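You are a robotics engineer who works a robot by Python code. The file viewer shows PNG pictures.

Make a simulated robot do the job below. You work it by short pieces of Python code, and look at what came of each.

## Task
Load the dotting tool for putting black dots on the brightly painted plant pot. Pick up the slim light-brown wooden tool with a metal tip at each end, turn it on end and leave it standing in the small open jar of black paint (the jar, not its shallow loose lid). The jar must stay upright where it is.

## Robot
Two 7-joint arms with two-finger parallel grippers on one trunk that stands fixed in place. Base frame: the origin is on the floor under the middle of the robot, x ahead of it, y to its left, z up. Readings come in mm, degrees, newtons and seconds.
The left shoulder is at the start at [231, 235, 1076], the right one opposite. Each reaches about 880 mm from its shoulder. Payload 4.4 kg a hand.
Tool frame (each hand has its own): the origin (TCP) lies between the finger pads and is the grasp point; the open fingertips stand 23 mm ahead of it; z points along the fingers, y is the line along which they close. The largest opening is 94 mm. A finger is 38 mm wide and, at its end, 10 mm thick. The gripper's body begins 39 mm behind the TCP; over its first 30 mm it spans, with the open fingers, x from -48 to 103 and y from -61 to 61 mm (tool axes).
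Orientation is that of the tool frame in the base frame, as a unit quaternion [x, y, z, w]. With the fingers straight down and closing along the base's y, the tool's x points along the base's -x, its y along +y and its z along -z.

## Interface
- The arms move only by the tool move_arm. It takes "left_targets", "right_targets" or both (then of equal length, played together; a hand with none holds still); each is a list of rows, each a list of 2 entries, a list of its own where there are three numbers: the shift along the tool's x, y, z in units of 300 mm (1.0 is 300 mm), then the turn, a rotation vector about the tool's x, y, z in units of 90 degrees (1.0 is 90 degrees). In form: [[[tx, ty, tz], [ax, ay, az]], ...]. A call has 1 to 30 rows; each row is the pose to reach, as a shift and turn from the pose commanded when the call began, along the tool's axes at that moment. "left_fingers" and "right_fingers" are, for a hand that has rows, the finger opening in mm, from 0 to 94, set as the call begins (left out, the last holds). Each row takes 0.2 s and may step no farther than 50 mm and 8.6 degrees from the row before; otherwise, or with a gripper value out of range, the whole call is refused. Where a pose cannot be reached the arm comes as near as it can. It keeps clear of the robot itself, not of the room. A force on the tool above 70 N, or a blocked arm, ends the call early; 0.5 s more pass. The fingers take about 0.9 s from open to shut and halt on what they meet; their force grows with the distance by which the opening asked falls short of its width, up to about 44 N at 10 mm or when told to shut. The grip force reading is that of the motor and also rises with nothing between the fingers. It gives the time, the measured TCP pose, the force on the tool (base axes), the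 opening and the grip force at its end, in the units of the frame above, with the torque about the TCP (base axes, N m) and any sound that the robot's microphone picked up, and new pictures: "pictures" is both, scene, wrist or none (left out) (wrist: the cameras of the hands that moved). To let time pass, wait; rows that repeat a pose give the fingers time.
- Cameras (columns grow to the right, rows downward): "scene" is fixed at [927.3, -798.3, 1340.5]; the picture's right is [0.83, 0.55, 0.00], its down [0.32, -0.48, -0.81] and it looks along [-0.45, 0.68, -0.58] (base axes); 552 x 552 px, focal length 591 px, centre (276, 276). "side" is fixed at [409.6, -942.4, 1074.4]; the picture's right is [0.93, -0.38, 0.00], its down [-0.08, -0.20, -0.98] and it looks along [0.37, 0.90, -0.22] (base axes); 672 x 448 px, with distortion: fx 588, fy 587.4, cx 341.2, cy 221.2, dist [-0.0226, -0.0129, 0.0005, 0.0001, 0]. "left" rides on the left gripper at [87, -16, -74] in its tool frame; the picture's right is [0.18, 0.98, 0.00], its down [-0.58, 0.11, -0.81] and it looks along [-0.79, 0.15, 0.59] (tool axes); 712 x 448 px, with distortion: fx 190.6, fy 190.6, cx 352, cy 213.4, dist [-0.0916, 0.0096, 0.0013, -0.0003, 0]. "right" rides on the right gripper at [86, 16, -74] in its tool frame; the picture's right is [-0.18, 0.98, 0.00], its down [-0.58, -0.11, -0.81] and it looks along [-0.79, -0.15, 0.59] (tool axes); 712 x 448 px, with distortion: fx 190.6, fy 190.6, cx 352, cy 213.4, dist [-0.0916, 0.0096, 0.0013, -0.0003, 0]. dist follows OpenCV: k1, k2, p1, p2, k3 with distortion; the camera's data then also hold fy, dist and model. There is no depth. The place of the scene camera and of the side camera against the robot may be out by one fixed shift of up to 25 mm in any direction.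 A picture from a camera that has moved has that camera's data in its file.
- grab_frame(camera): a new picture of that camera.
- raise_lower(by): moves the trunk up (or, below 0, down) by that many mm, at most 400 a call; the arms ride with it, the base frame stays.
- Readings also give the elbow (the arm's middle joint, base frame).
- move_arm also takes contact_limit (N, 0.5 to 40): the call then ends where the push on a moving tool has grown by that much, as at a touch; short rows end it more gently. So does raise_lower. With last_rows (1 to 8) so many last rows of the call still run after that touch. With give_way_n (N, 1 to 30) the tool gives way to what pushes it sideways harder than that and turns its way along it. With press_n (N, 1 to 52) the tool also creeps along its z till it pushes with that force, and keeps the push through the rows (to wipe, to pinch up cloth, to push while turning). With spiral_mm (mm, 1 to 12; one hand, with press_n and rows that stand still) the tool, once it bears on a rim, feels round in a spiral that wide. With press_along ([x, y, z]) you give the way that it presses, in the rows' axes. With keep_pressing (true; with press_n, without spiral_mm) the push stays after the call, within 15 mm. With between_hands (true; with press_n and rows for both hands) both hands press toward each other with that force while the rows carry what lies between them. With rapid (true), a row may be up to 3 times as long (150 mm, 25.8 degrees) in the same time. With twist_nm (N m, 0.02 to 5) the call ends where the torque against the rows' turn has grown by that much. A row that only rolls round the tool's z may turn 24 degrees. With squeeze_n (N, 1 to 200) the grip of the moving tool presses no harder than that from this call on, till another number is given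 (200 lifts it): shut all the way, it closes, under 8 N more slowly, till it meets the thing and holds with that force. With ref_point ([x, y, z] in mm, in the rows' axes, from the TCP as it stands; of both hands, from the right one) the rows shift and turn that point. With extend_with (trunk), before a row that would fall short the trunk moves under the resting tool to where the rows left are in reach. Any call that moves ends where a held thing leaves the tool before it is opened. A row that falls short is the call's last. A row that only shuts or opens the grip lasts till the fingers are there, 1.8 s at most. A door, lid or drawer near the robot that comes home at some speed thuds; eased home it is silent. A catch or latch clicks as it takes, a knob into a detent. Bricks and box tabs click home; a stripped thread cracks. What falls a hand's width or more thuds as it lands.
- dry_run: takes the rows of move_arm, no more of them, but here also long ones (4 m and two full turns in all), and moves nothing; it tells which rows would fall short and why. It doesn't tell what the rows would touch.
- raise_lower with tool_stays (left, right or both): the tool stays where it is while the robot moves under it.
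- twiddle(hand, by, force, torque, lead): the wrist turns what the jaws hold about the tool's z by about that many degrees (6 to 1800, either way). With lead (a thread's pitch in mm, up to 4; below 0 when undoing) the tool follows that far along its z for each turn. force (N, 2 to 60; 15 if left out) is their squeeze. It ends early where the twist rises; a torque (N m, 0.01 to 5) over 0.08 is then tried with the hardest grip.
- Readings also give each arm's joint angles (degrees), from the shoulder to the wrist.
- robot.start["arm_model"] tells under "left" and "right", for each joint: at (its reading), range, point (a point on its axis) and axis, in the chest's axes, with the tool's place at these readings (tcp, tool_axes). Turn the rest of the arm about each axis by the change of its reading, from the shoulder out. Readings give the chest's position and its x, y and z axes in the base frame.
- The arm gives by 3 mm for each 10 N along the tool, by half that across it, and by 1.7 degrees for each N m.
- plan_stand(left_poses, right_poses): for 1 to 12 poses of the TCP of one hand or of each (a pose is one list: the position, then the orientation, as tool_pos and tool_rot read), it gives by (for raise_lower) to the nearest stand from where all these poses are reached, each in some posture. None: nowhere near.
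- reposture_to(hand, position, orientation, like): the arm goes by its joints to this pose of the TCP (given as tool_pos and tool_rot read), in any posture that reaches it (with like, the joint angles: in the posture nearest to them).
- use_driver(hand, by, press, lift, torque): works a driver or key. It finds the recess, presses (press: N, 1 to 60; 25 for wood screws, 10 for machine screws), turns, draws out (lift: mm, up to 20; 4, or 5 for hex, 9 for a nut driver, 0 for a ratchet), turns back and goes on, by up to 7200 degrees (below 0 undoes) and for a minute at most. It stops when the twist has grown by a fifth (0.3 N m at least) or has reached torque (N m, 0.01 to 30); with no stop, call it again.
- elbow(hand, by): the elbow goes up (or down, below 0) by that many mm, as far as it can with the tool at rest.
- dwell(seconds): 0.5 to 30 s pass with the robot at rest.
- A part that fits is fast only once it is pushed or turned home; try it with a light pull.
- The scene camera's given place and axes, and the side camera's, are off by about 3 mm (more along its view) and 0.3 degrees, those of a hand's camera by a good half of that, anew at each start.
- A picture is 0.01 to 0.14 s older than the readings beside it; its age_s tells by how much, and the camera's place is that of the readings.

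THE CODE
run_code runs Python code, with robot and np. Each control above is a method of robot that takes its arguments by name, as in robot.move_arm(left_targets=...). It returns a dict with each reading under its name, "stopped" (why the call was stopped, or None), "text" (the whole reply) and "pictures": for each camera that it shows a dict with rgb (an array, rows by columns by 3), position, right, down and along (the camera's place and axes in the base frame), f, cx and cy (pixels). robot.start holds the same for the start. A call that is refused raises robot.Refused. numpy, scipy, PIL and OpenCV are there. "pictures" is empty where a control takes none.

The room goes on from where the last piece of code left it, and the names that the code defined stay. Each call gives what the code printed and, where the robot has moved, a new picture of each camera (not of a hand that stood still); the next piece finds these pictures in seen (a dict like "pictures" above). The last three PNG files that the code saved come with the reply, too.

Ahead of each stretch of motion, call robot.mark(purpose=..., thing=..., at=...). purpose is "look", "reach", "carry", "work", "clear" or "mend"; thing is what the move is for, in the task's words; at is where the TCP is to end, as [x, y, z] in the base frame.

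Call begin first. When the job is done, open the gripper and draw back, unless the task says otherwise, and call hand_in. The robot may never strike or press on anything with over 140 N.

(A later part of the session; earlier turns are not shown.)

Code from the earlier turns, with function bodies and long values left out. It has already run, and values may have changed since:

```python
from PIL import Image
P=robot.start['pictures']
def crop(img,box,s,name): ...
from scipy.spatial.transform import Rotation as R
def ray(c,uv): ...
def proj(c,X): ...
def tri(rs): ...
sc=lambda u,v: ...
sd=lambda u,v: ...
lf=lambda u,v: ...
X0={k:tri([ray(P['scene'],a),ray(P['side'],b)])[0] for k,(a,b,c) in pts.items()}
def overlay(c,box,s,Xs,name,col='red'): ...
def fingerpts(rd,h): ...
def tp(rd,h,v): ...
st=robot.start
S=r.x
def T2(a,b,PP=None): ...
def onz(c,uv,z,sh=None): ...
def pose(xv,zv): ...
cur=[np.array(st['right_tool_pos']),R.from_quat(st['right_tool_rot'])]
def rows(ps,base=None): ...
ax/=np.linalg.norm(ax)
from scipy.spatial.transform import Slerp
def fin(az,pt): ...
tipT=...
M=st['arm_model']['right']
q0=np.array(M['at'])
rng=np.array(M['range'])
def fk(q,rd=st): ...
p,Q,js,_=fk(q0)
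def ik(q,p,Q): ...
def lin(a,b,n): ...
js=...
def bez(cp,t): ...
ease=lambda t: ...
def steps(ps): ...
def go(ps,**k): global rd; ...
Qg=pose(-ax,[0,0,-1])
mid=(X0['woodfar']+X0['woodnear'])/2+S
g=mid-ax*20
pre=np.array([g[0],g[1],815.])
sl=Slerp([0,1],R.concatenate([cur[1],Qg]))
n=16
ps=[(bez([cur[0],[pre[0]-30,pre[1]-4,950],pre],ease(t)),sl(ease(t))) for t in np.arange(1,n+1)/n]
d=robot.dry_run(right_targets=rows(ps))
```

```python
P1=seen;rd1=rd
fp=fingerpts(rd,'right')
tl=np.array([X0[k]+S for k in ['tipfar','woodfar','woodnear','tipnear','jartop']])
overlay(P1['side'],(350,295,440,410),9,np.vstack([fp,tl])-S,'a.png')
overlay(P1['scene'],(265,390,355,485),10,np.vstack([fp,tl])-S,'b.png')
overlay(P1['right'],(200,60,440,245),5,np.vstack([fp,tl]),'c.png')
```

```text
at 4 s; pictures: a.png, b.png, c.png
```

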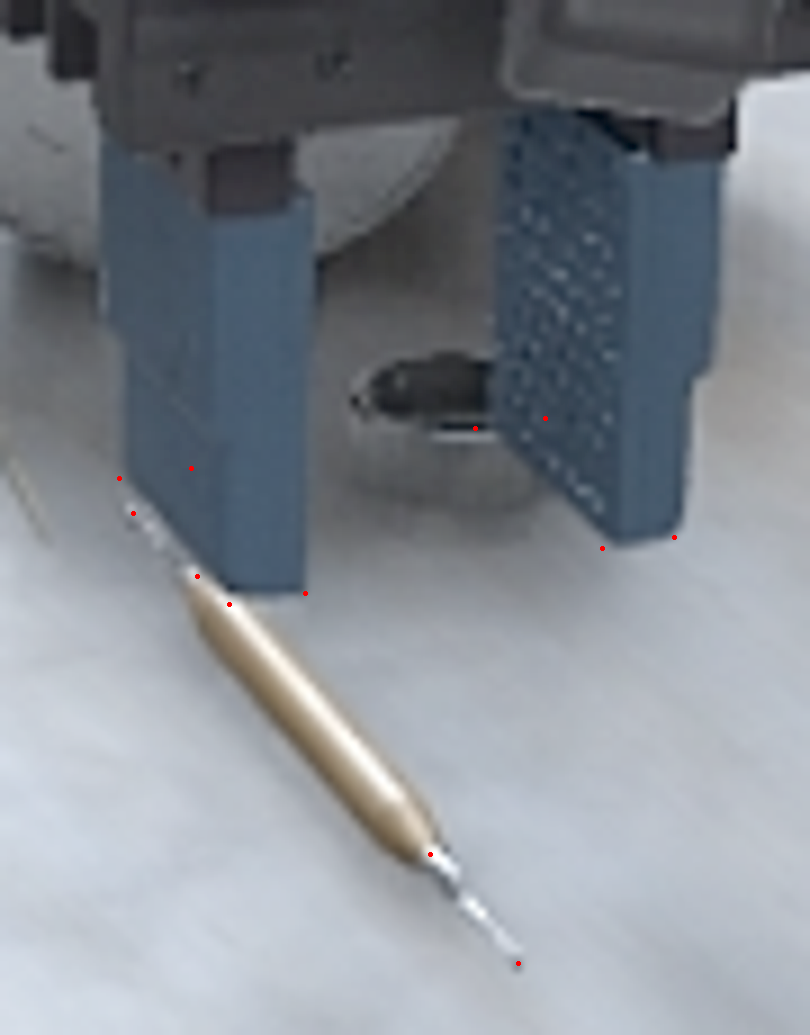

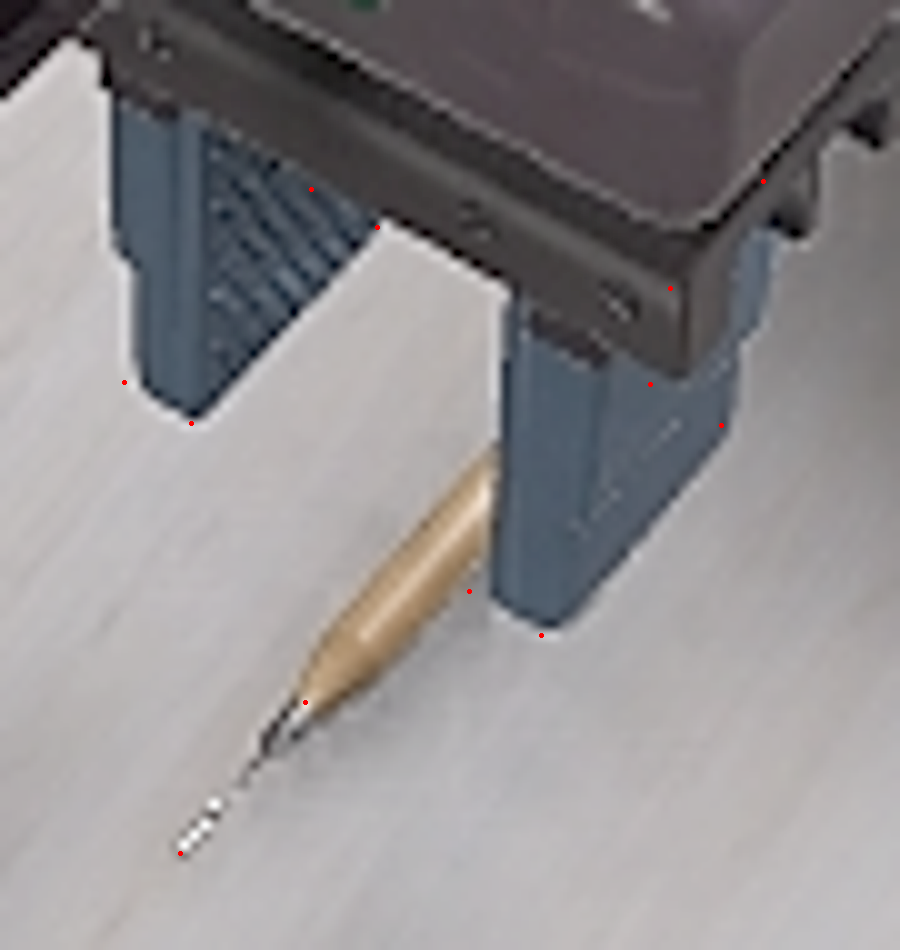

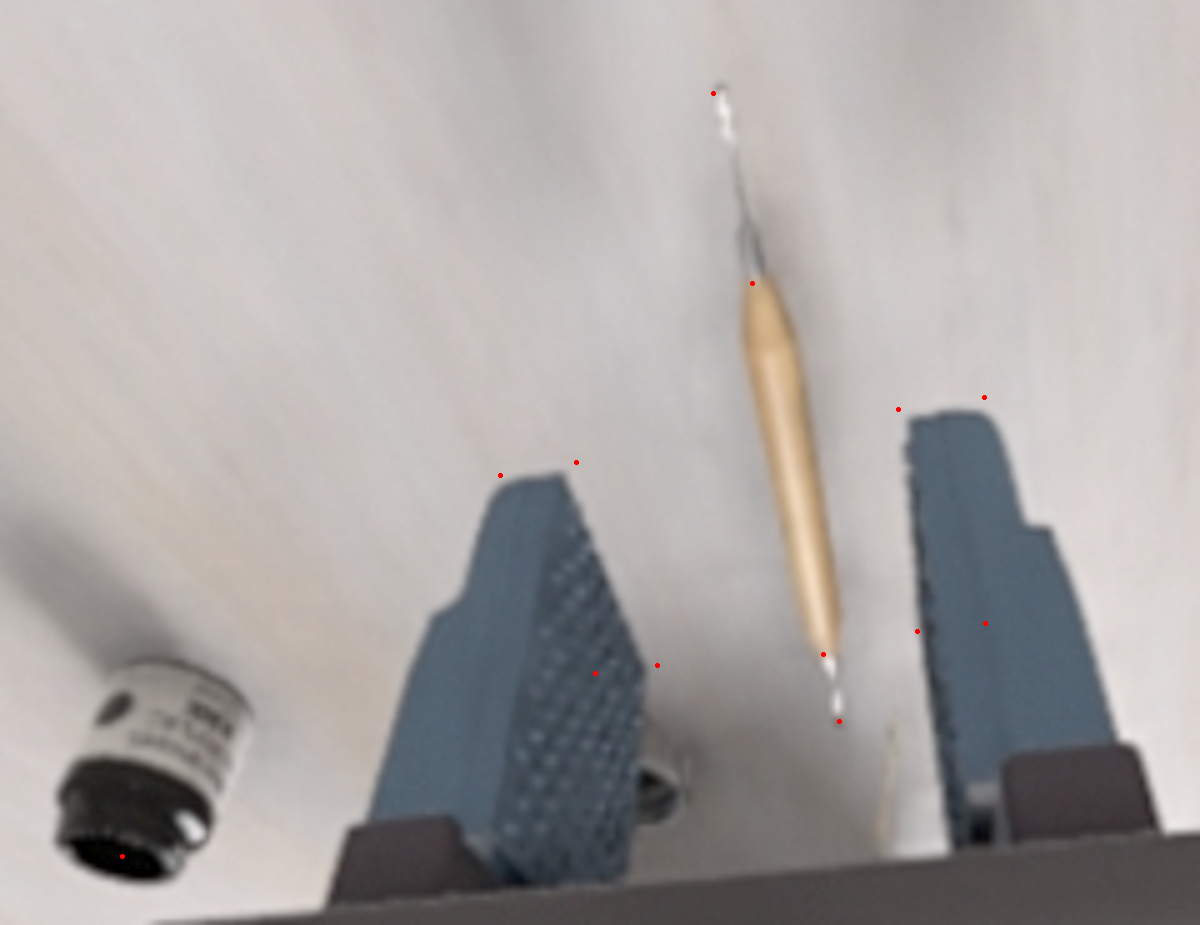

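```python
cur[0]=np.array(rd['right_tool_pos'])
G=np.array([703.2,-405.3,771.5])
ps=[(bez([cur[0],[G[0],G[1],795],G],t),Qg) for t in (0.25,0.5,0.75,0.92,1)]
go(ps,contact_limit=5);
```

```text
t: 5.8
right_tool_pos: [703.0, -406.1, 772.7]
right_tool_rot: [-0.683, 0.73, 0.001, -0.002]
right_contact_force: [0.9, 0.0, 1.9]
right_wrist_torque: [-0.01, -0.05, -0.03]
right_finger_gap: 40.0
right_gripper_force: 0.3
right_joint angles: [-49.4, 137.0, 52.3, 88.9, 109.3, -50.7, -58.8]
right_elbow: [446.7, -506.1, 1148.0]
right joints allow a turn about the tool's z of: [240.0, -110.0]
trunk travel left (down, up): [-81.0, 307.0]
chest position: [180.0, 0.3, 1072.8]
chest axes: [[0.8152, 0.0, -0.5791], [0.0, 1.0, 0.0], [0.5791, 0.0, 0.8152]]
at 6 s; pictures: scene, right, side
```

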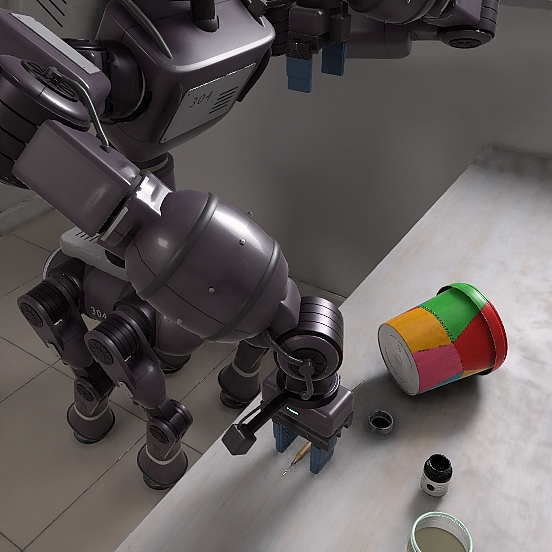

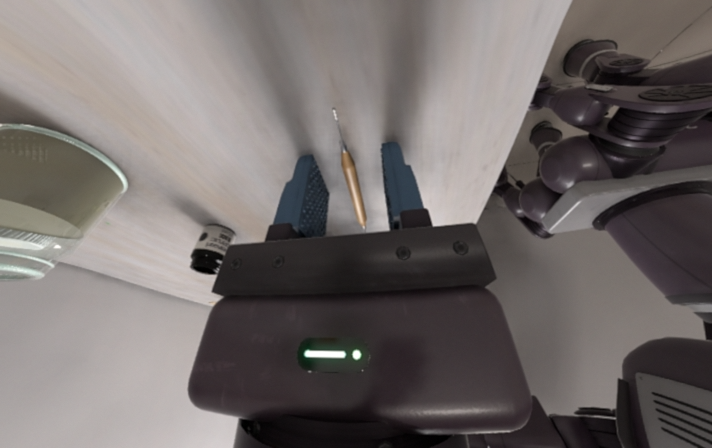

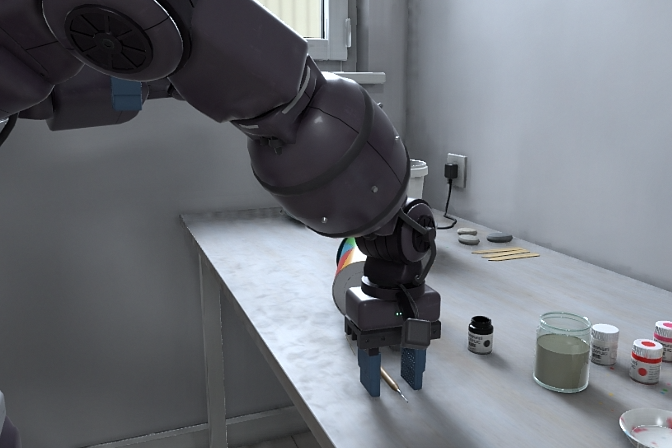

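```python
P2=seen
go([(cur[0]+[0,0,1.3],Qg)],right_fingers=0,squeeze_n=20,pictures='both');
P3=rd['pictures'];rd3=rd
crop(P3['right']['rgb'],(290,90,420,245),6,'a.png')
crop(P3['side']['rgb'],(350,330,440,415),10,'b.png')
```

```text
t: 7.0
right_tool_pos: [702.0, -406.3, 774.1]
right_tool_rot: [-0.683, 0.73, 0.0, 0.0]
right_contact_force: [-0.1, 0.0, 0.0]
right_wrist_torque: [-0.03, -0.01, 0.02]
right_finger_gap: 19.9
right_gripper_force: 0.1
right_joint angles: [-49.2, 136.8, 52.3, 89.2, 109.2, -50.6, -58.6]
right_elbow: [446.8, -504.4, 1147.6]
right joints allow a turn about the tool's z of: [240.0, -110.0]
trunk travel left (down, up): [-81.0, 307.0]
chest position: [180.4, 0.3, 1072.6]
chest axes: [[0.8148, 0.0, -0.5798], [0.0, 1.0, 0.0], [0.5798, 0.0, 0.8148]]
Traceback (most recent call last):
  File "code10", line 6, in <module>
    crop(P3['side']['rgb'],(350,330,440,415),10,'b.png')
         ~~^^^^^^^^
KeyError: 'side'
at 7 s; pictures: scene, right, side, a.png
```

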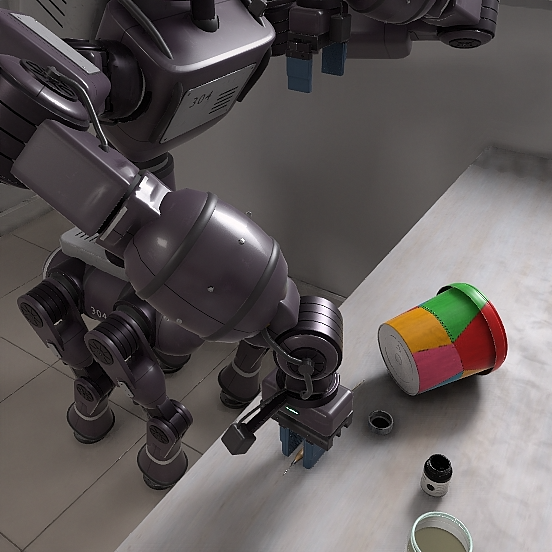

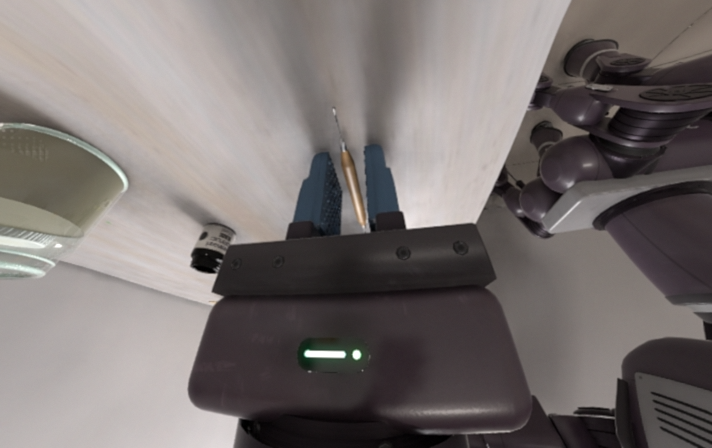

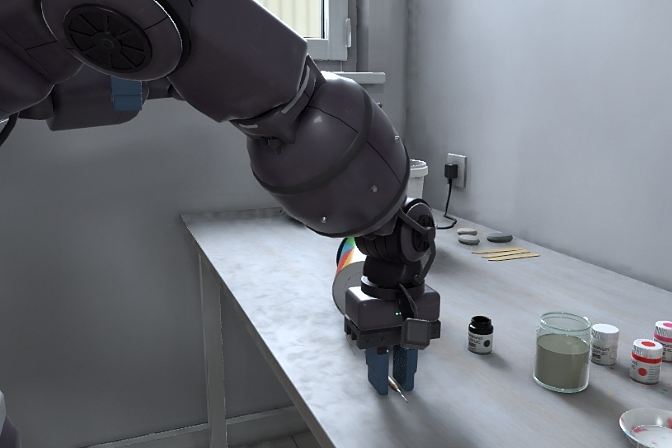

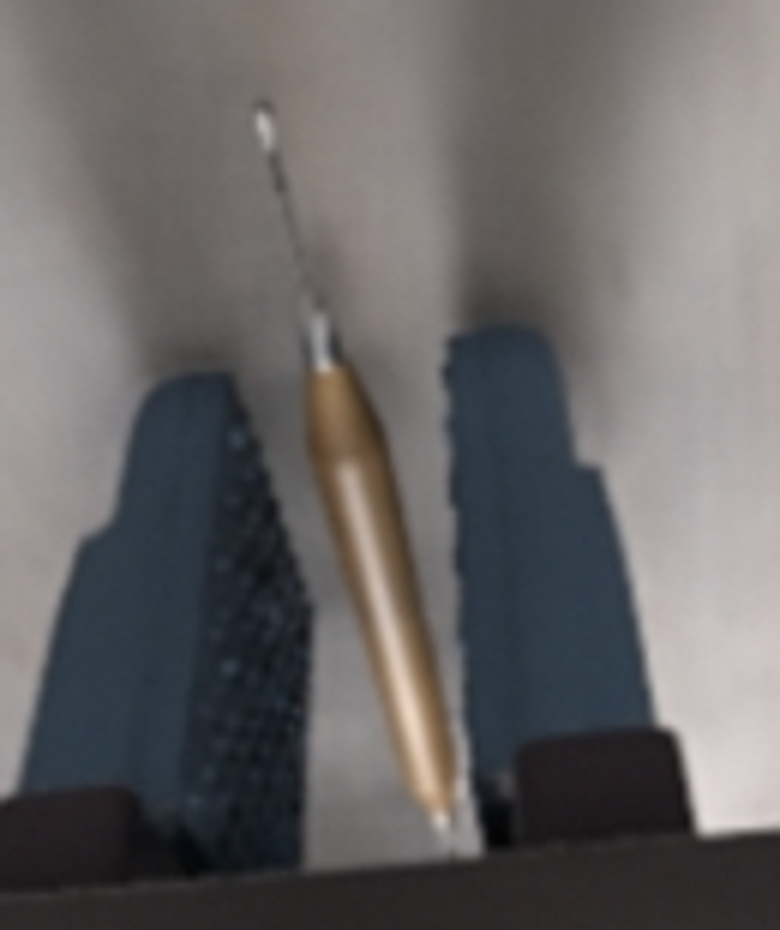

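```python
rd=robot.dwell(seconds=0.6)
print({k:v for k,v in rd.items() if k.startswith('right') or k=='t'})
```

```text
{'t': 8.1, 'right_tool_pos': [701.9, -406.2, 774.3], 'right_tool_rot': [-0.683, 0.73, 0.0, 0.0], 'right_contact_force': [0.9, -0.3, -0.1], 'right_mean force': [-0.01, 0.07, 0.39], 'right_wrist_torque': [-0.01, -0.03, 0.02], 'right_finger_gap': 7.1, 'right_gripper_force': 32.5, 'right_joint angles': [-49.2, 136.8, 52.3, 89.2, 109.1, -50.6, -58.6], 'right_elbow': [446.8, -504.4, 1147.6]}
at 8 s; pictures: scene, right, side
```

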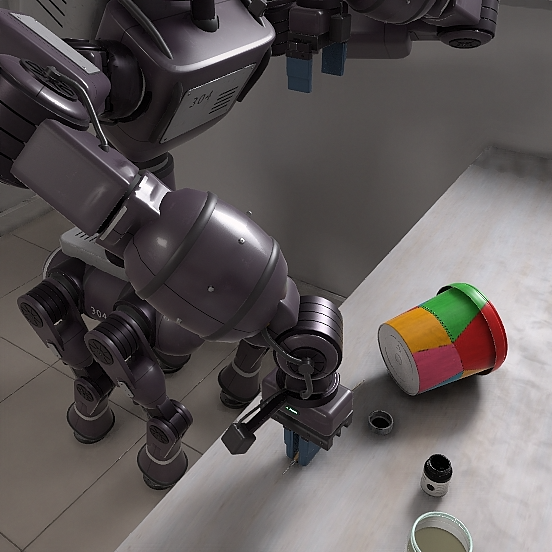

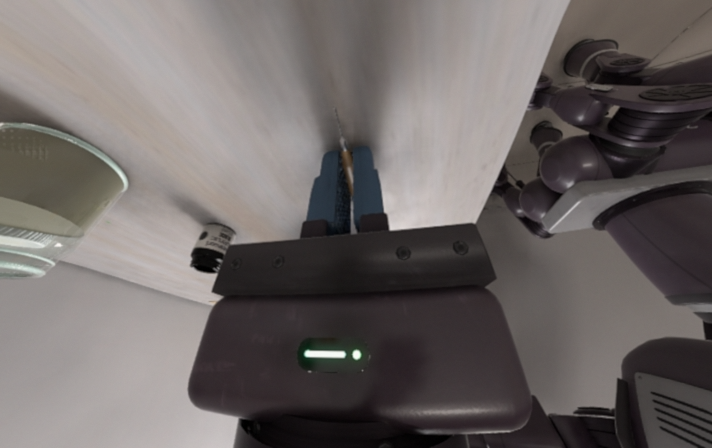

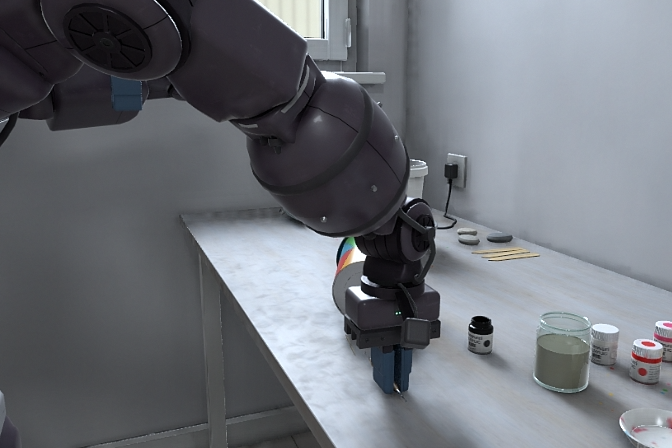

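```python
P4=seen;rd4=rd
cur[0]=np.array(rd['right_tool_pos'])
Rm=R.from_quat(rd['right_tool_rot'])
tipT=np.array([-84.5,0,19.5])
pb=np.array([748.8,-244.6,803]);pr,e=T2((470,328),(377,264));print(pr,e)
def circ(c,nv,r,n=36):
    nv=np.array(nv,float);nv/=np.linalg.norm(nv);a=np.cross(nv,[0.3,0.5,0.1]);a/=np.linalg.norm(a);b=np.cross(nv,a)
    return np.array([c+r*(np.cos(t)*a+np.sin(t)*b) for t in np.linspace(0,2*np.pi,n,endpoint=False)])
pot=np.vstack([circ(pb+(pr-pb)*t,pr-pb,50+18*t) for t in np.linspace(0,1,5)])
overlay(P['scene'],(360,260,520,410),5,pot-S,'a.png')
glass=circ(np.array([891.5,-471.5,826]),[0,0,1],34)
def clear(p,Q,X):
    L=Q.inv().apply(X-p);out=1e9
    for lo,hi in (([-48,-61,-110],[103,61,-39]),([-50,-50,-210],[50,50,-110]),([-19,-25,-39],[19,25,23]),([-85,-5,14],[45,5,24])):
        out=min(out,np.linalg.norm(np.maximum(0,np.maximum(lo-L,L-hi)),axis=1).min())
    return round(out)
J=np.array([854.,-364.,792.5])
def carry(az,pt,n=20):
    Qf=fin(az,pt);up=Qf.apply([1,0,0])
    pf=J+up*18-Qf.apply(tipT)
    sl=Slerp([0,1],R.concatenate([cur[1],Qf]))
    ps=[]
    for t in np.arange(1,n+1)/n:
        u=np.clip((t-0.12)/0.88,0,1);u=0.4*(3*u*u-2*u**3)+0.6*u
        ps.append((bez([cur[0],cur[0]+[0,0,130],pf+[-70,-30,45],pf],ease(t)),sl(u)))
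    return ps,Qf,up,pf
for az in (0,5,10):
    ps,Qf,up,pf=carry(az,10,22)
    ex=[(pf-up*k,Qf) for k in (20,40,60)];ex+=[(ex[-1][0]-Qf.apply([0,0,k]),Qf) for k in (40,80)]
    print(az,steps(ps),robot.dry_run(right_targets=rows(ps+ex))['text'])
    print([clear(*w,pot) for w in ps+ex]);print([clear(*w,glass) for w in ps+ex]);print([round((p+Q.apply(tipT))[2]) for p,Q in ps+ex])
    q=np.array(rd['right_joint angles'])
    for i,w in enumerate(ps+ex):
        q,e=ik(q,*w)
        if i%3==0:print('   ',q.round(),round(e,3))
```

```text
[ 810.5 -142.3  810.3] [1.3, 1.3]
0 (np.float64(15.144523026000938), np.float64(7.226251502800825)) every row is in reach
[88, 88, 90, 93, 92, 91, 88, 86, 84, 82, 80, 78, 77, 76, 76, 73, 67, 60, 54, 49, 45, 45, 37, 33, 33, 41, 60]
[98, 98, 98, 100, 104, 113, 119, 116, 114, 114, 114, 115, 113, 107, 100, 91, 84, 79, 74, 72, 70, 70, 59, 53, 53, 73, 102]
[761, 770, 780, 790, 801, 811, 820, 828, 834, 839, 842, 843, 843, 841, 838, 834, 829, 824, 820, 815, 812, 810, 791, 771, 751, 758, 765]
    [-48. 136.  52.  89. 109. -51. -59.] 0.0
    [-43. 134.  52.  93. 103. -54. -58.] 0.0
    [-36. 132.  50. 100.  88. -56. -56.] 0.0
    [-31. 132.  49. 104.  71. -55. -56.] 0.0
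    [-31. 133.  47. 105.  50. -52. -55.] 0.0
    [-35. 136.  47. 103.  25. -47. -50.] 0.0
    [-42. 139.  48.  98.   0. -45. -43.] 0.0
    [-47. 140.  50.  93. -19. -44. -37.] 0.0
    [-55. 144.  50.  90. -24. -49. -31.] 0.0
5 (np.float64(15.144182545679694), np.float64(7.431549745658965)) every row is in reach
[88, 88, 90, 93, 92, 91, 89, 86, 84, 83, 81, 79, 77, 77, 77, 74, 67, 61, 56, 52, 50, 49, 42, 38, 38, 51, 72]
[98, 98, 98, 100, 104, 113, 119, 115, 114, 113, 113, 114, 112, 106, 99, 91, 84, 78, 74, 72, 71, 64, 60, 54, 53, 70, 97]
[761, 770, 780, 790, 801, 811, 820, 828, 835, 840, 843, 844, 843, 841, 838, 834, 829, 824, 820, 815, 812, 810, 791, 771, 751, 758, 765]
    [-48. 136.  52.  89. 109. -51. -59.] 0.0
    [-43. 134.  52.  93. 103. -54. -58.] 0.0
    [-36. 131.  50. 100.  88. -55. -56.] 0.0
    [-32. 131.  49. 104.  70. -54. -57.] 0.0
    [-32. 132.  48. 105.  48. -49. -56.] 0.0
    [-36. 134.  48. 103.  22. -44. -51.] 0.0
    [-44. 137.  51.  97.  -5. -40. -43.] 0.0
    [-51. 138.  54.  92. -27. -39. -35.] 0.0
    [-58. 142.  54.  89. -33. -45. -29.] 0.0
10 (np.float64(15.144061583979823), np.float64(7.641153258135259)) every row is in reach
[88, 88, 90, 93, 92, 92, 89, 87, 85, 84, 81, 79, 78, 77, 77, 75, 69, 63, 58, 55, 53, 53, 46, 43, 43, 60, 83]
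[98, 98, 98, 99, 104, 113, 118, 115, 114, 112, 112, 113, 111, 105, 98, 90, 83, 78, 75, 73, 66, 59, 54, 54, 54, 66, 91]
[761, 770, 781, 791, 801, 811, 821, 829, 835, 840, 843, 844, 844, 842, 838, 834, 829, 824, 820, 815, 812, 810, 791, 771, 751, 758, 765]
    [-48. 136.  52.  89. 109. -51. -59.] 0.0
    [-43. 134.  52.  93. 103. -54. -58.] 0.0
    [-36. 131.  50. 100.  88. -54. -57.] 0.0
    [-32. 130.  49. 105.  69. -52. -58.] 0.0
    [-32. 131.  48. 106.  47. -46. -58.] 0.0
    [-38. 133.  50. 103.  19. -40. -51.] 0.0
    [-47. 135.  55.  96. -11. -35. -41.] 0.0
    [-55. 136.  59.  91. -36. -34. -31.] 0.0
    [-62. 140.  60.  88. -42. -40. -25.] 0.0
at 8 s; pictures: scene, side, a.png
```

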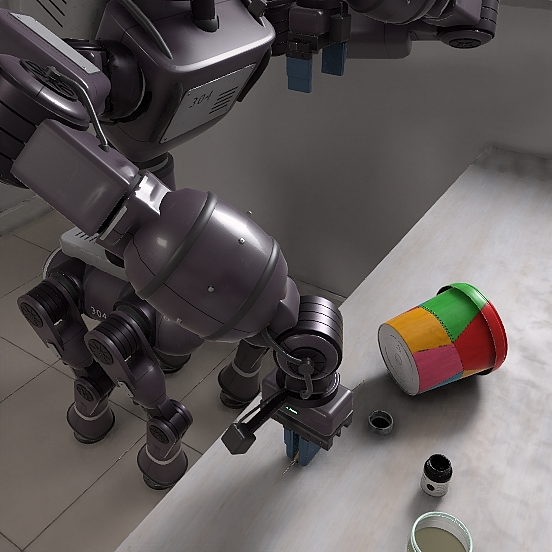

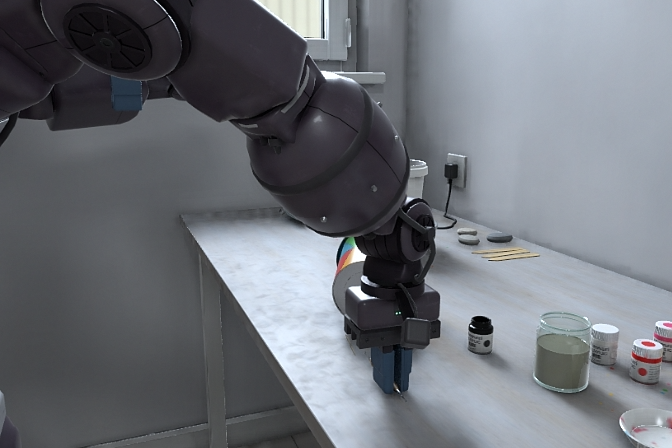

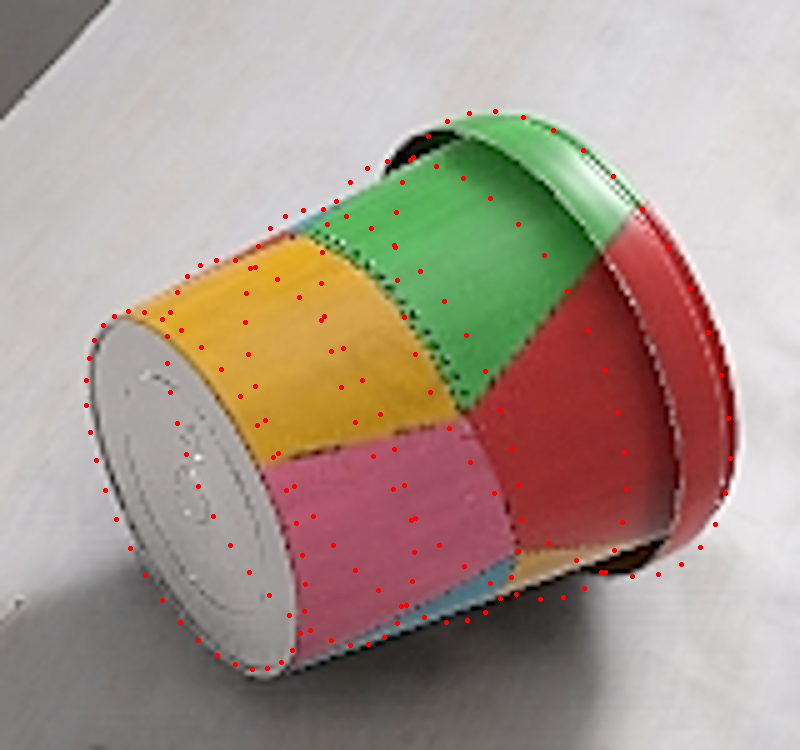

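```python
ps,Qf,up,pf=carry(3,10,22)
robot.mark(purpose='carry',thing='dotting tool',at=(pf-up*57).tolist())
go(ps);print(pf,Qf.as_quat())
```

```text
t: 12.8
right_tool_pos: [852.3, -364.0, 894.8]
right_tool_rot: [0.767, 0.019, 0.642, -0.016]
right_contact_force: [0.7, 0.2, 0.0]
right_wrist_torque: [-0.02, 0.02, 0.01]
right_finger_gap: 7.1
right_gripper_force: 31.7
right_joint angles: [-49.3, 139.2, 52.2, 92.4, -23.3, -41.5, -36.0]
right_elbow: [458.3, -495.9, 1145.9]
right joints allow a turn about the tool's z of: [220.0, -150.0]
trunk travel left (down, up): [-81.0, 307.0]
chest position: [180.7, 0.2, 1072.2]
chest axes: [[0.814, 0.0001, -0.5809], [0.0, 1.0, 0.0001], [0.5809, -0.0001, 0.814]]
[ 852.59711227 -364.07352223  896.82893415] [ 0.76578194  0.02005271  0.64256734 -0.01682622]
at 13 s; pictures: scene, right, side
```

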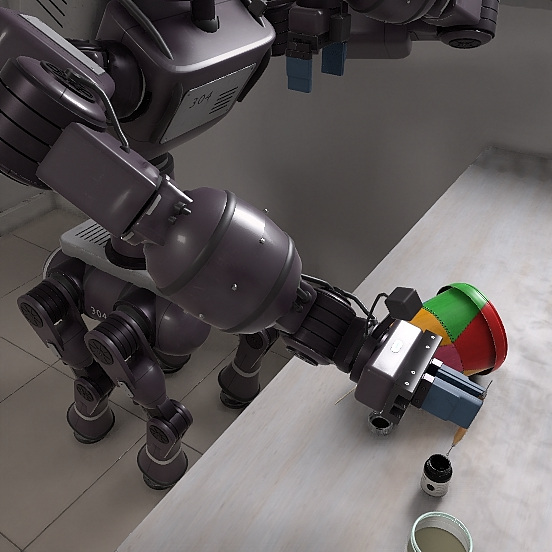

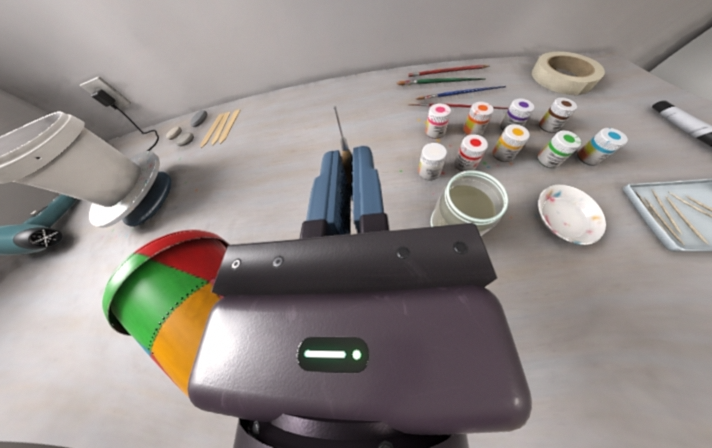

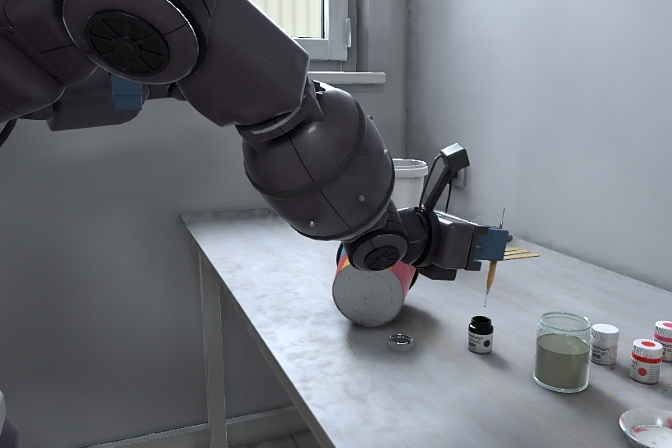

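```python
P5=seen;rd5=rd
tl=np.array([tp(rd,'right',[x,0,19.5]) for x in (-84.5,-61,45)])
Jc=np.array([854.6,-363.8,790.9])
jar=np.vstack([circ(Jc,[0,0,1],12,12),[Jc]])
overlay(P5['side'],(455,195,525,360),6,np.vstack([tl,jar])-S,'a.png')
overlay(P5['scene'],(410,375,500,500),8,np.vstack([tl,jar])-S,'b.png')
bx=np.array([tp(rd,'right',[x,y,z]) for x in (-48,) for y in (-20,20) for z in (-39,-85)])
overlay(P5['side'],(330,190,520,360),5,bx-S,'c.png')
```

```text
at 13 s; pictures: a.png, b.png, c.png
```

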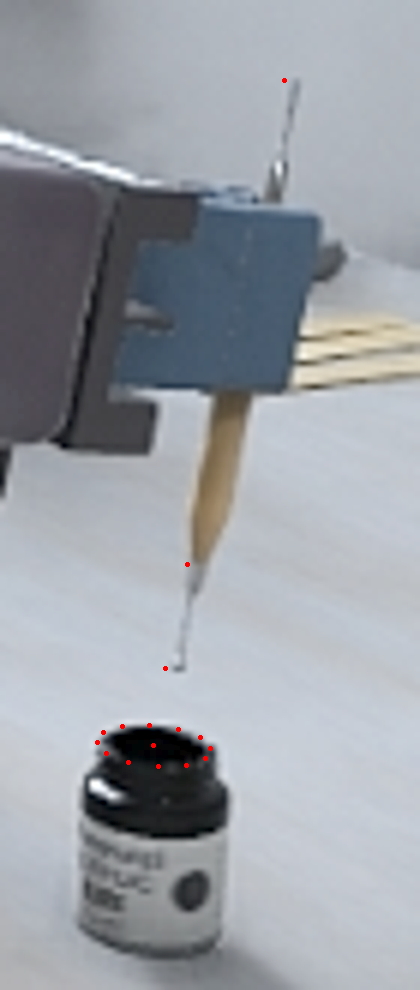

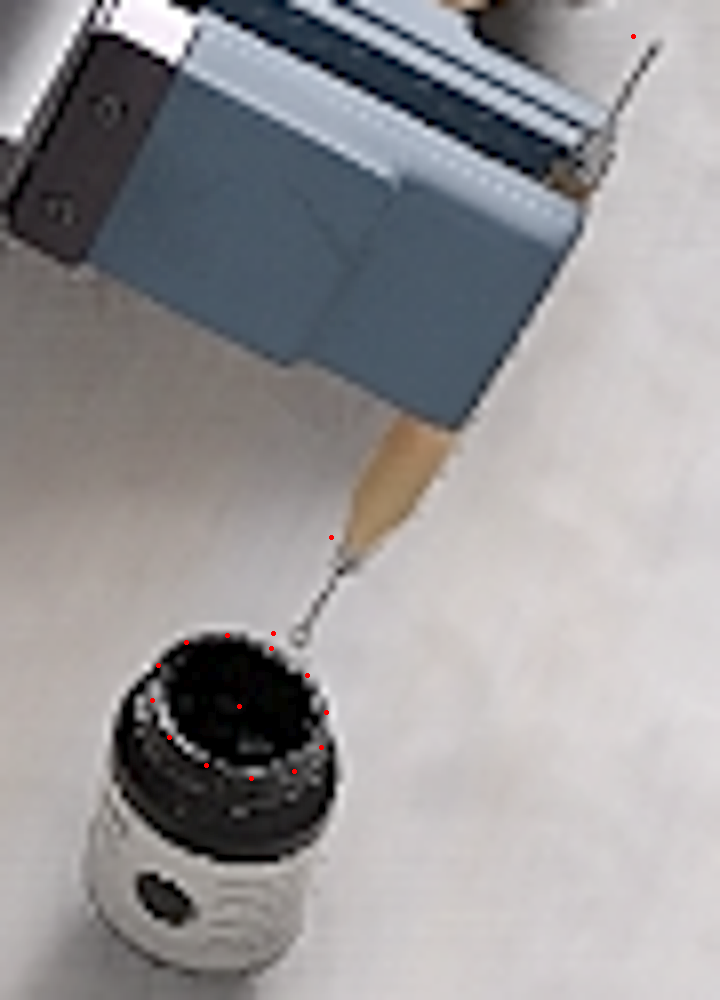

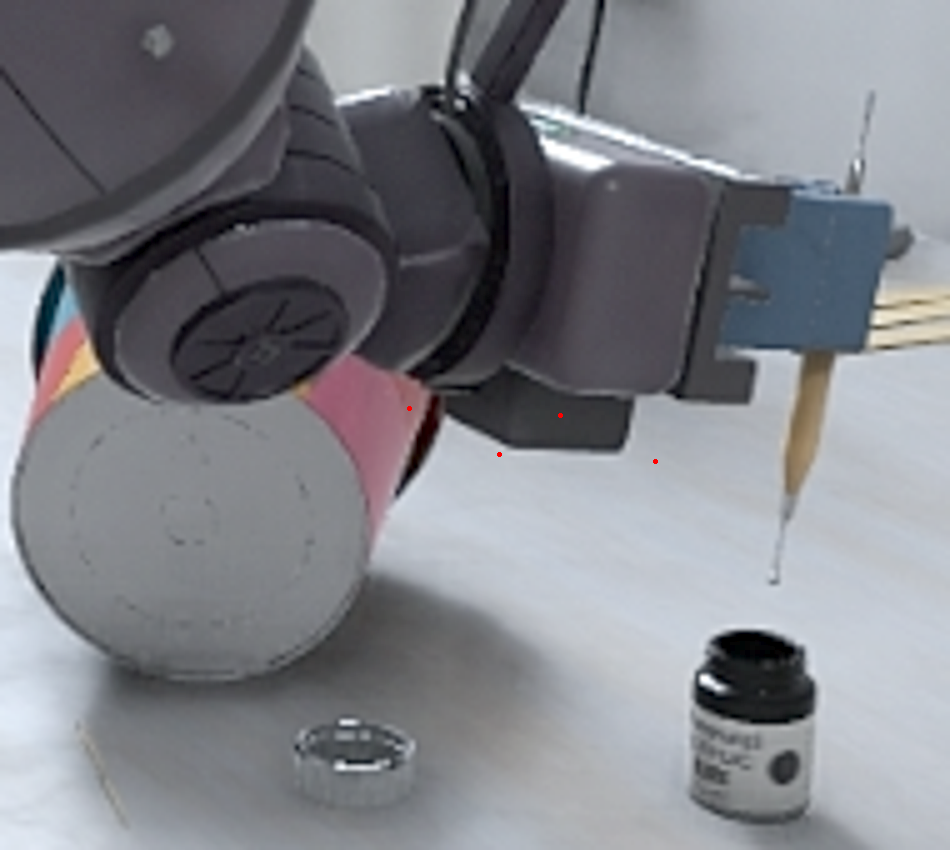

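```python
tip,e=T2((410+300/8,375+638/8),(455+178/6,195+667/6));print(tip,e)
top,e=T2((410+658/8,375+43/8),(455+296/6,195+79/6));print(top,e)
u=(top-tip);print(np.linalg.norm(u),u/np.linalg.norm(u),up);u/=np.linalg.norm(u)
print('axis at mouth',tip+u*(Jc[2]-tip[2])/u[2]-Jc)
print(R.from_quat(rd['right_tool_rot']).inv().apply(tip-rd['right_tool_pos']))
```

```text
[ 860.1 -362.8  808.1] [0.4, 0.4]
[ 882.3 -362.4  935.9] [0.1, 0.1]
129.7144556323619 [0.17114515 0.0030837  0.985241  ] [0.1734102  0.00908804 0.98480775]
axis at mouth [2.51220657 0.94616588 0.        ]
[-83.96418113  -0.79853517  22.9901855 ]
at 13 s; pictures: none, as the robot has not moved
```

```python
cur[0]=np.array(rd['right_tool_pos'])
b=cur[0]+np.array([-0.5,-0.9,0])
ps=[(b-u*k,Qf) for k in (10,20,30,40,45,48.5,51,52.5,54,55,56,57,58,59)]
robot.mark(purpose='carry',thing='dotting tool',at=ps[-1][0].tolist())
go(ps,contact_limit=2);print(rd['stopped'])
print('tip',tip+np.array(rd['right_tool_pos'])-rd5['right_tool_pos'])
```

```text
t: 17.0
right_tool_pos: [842.1, -364.3, 839.8]
right_tool_rot: [0.767, 0.018, 0.641, -0.016]
right_contact_force: [-1.2, 0.4, 0.5]
right_wrist_torque: [-0.04, 0.02, 0.01]
right_finger_gap: 7.1
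right_gripper_force: 33.1
right_joint angles: [-55.8, 142.6, 51.6, 90.1, -28.6, -46.4, -29.9]
right_elbow: [470.0, -486.3, 1118.3]
right joints allow a turn about the tool's z of: [210.0, -150.0]
trunk travel left (down, up): [-81.0, 307.0]
chest position: [180.6, 0.3, 1072.1]
chest axes: [[0.8139, 0.0, -0.5811], [0.0, 1.0, 0.0], [0.5811, 0.0, 0.8139]]
stopped in row 14 (right hand): the force on the tool changed by as much as was asked; the commanded pose now lies on the row's line, as far along as the tool got
stopped in row 14 (right hand): the force on the tool changed by as much as was asked; the commanded pose now lies on the row's line, as far along as the tool got
tip [ 849.9 -363.1  753.1]
at 17 s; pictures: scene, right, side
```

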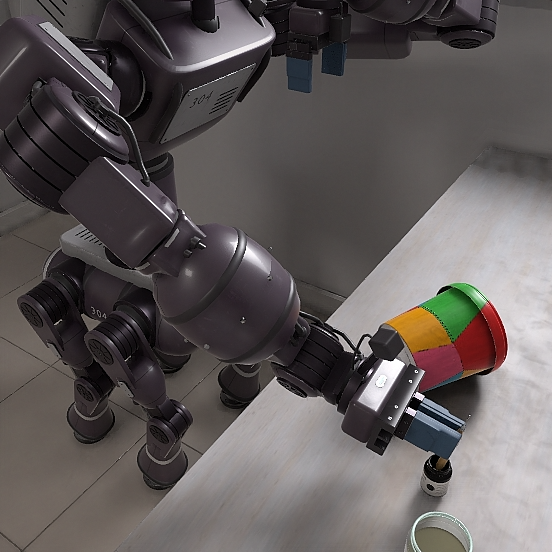

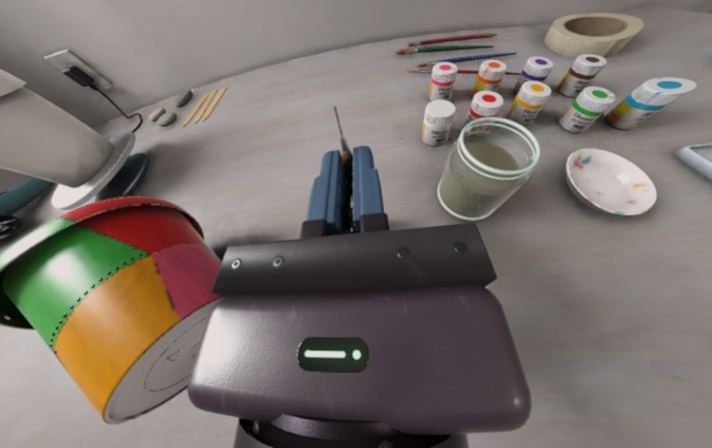

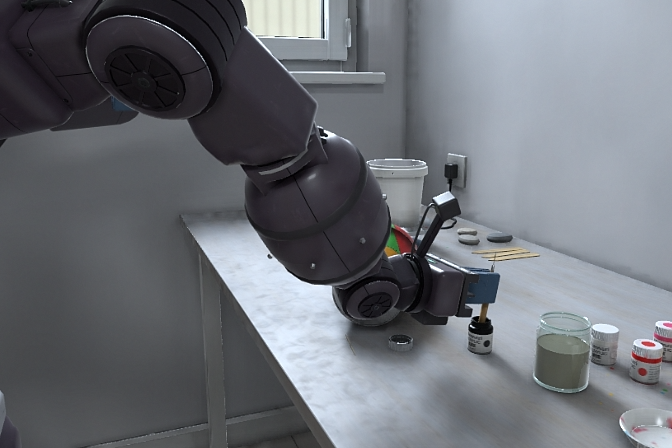

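```python
P6=seen
crop(P6['side']['rgb'],(450,240,530,360),7,'a.png')
back=cur[0]+np.array([-100,-20,85])
robot.mark(purpose='clear',thing='dotting tool',at=back.tolist())
go([(cur[0].copy(),cur[1])],right_fingers=45);
fr=robot.grab_frame(camera='side');crop(fr['pictures']['side']['rgb'],(450,240,530,360),7,'b.png')
```

```text
t: 18.0
right_tool_pos: [842.1, -364.3, 839.8]
right_tool_rot: [0.767, 0.018, 0.641, -0.016]
right_contact_force: [0.8, 0.4, -0.8]
right_mean force: [-0.03, -0.02, 0.23]
right_wrist_torque: [-0.03, -0.01, -0.03]
right_finger_gap: 44.9
right_gripper_force: 0.1
right_joint angles: [-55.8, 142.5, 51.6, 90.1, -28.6, -46.4, -29.9]
right_elbow: [470.0, -486.3, 1118.3]
right joints allow a turn about the tool's z of: [210.0, -150.0]
trunk travel left (down, up): [-81.0, 307.0]
chest position: [180.6, 0.3, 1072.2]
chest axes: [[0.814, 0.0, -0.5809], [0.0, 1.0, 0.0], [0.5809, 0.0, 0.814]]
at 18 s; pictures: scene, right, side, a.png, b.png
```

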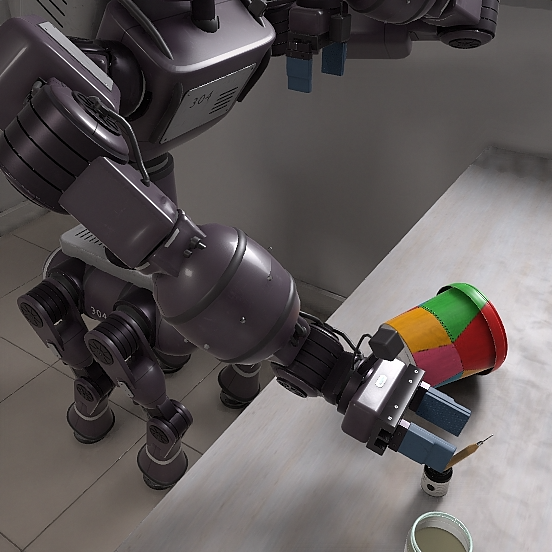

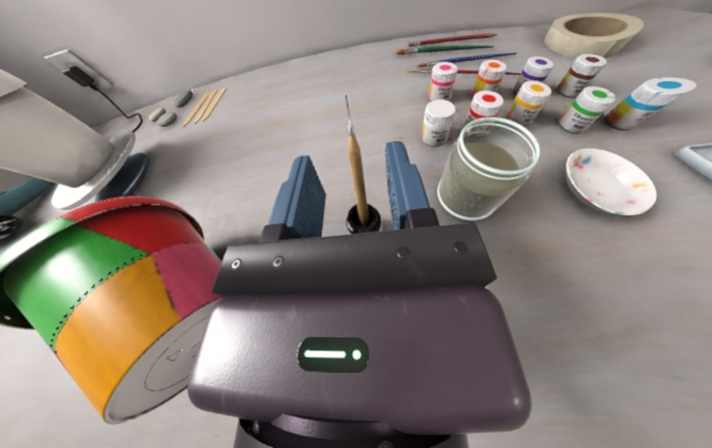

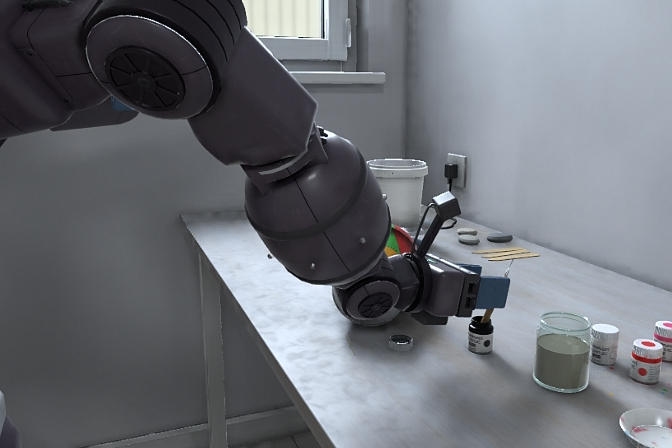

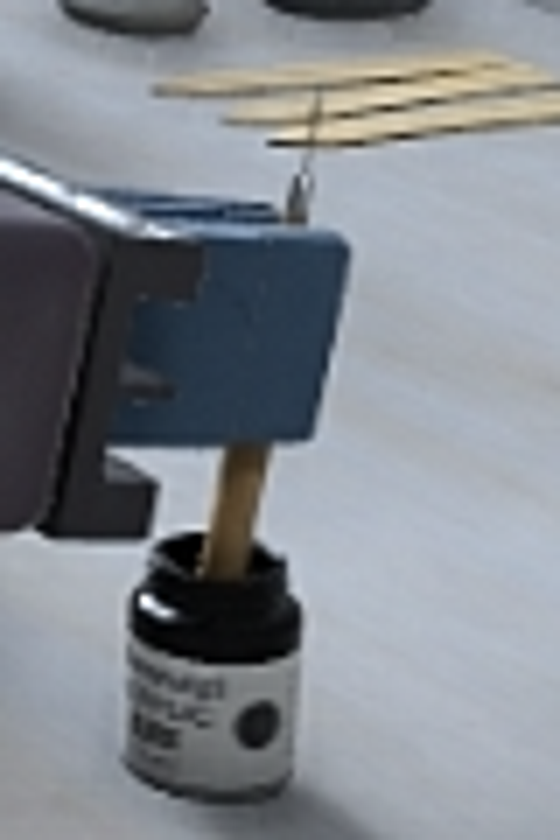

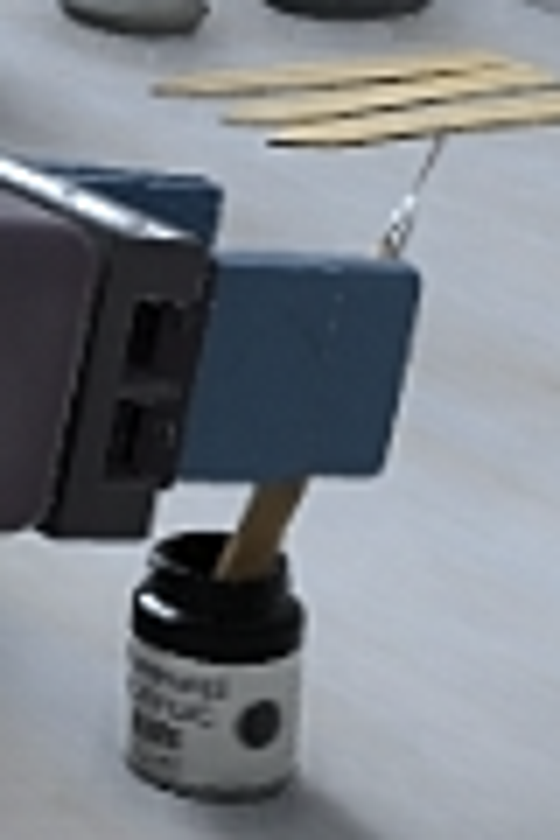

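```python
n=8
ps=[(bez([cur[0],cur[0]+[-55,-3,20],back],ease(t)),cur[1]) for t in np.arange(1,n+1)/n]
d=robot.dry_run(right_targets=rows(ps));print(d['text'],[clear(*w,pot) for w in ps])
if 'every row' in d['text']:
    go(ps,right_fingers=94)
    A={c:robot.grab_frame(camera=c)['pictures'][c] for c in ('scene','side')}
    crop(A['side']['rgb'],(450,240,530,360),7,'a.png')
    crop(A['scene']['rgb'],(410,420,505,505),9,'b.png')
    Image.fromarray(np.hstack([P['scene']['rgb'][270:,320:520],A['scene']['rgb'][270:,320:520]])).resize((1200,846),Image.BICUBIC).save('c.png')
```

```text
every row is in reach [36, 39, 47, 58, 71, 83, 94, 101]
t: 20.1
right_tool_pos: [742.8, -383.1, 925.5]
right_tool_rot: [0.767, 0.021, 0.642, -0.013]
right_contact_force: [0.6, 1.2, 1.2]
right_wrist_torque: [0.03, 0.0, -0.01]
right_finger_gap: 93.7
right_gripper_force: 0.0
right_joint angles: [-41.1, 121.5, 47.8, 115.5, -23.1, -46.4, -47.6]
right_elbow: [365.4, -564.2, 1164.0]
right joints allow a turn about the tool's z of: [220.0, -150.0]
trunk travel left (down, up): [-81.0, 307.0]
chest position: [180.6, 0.2, 1072.2]
chest axes: [[0.814, 0.0, -0.5809], [0.0, 1.0, 0.0001], [0.5809, 0.0, 0.814]]
at 20 s; pictures: scene, right, side, a.png, b.png, c.png
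```

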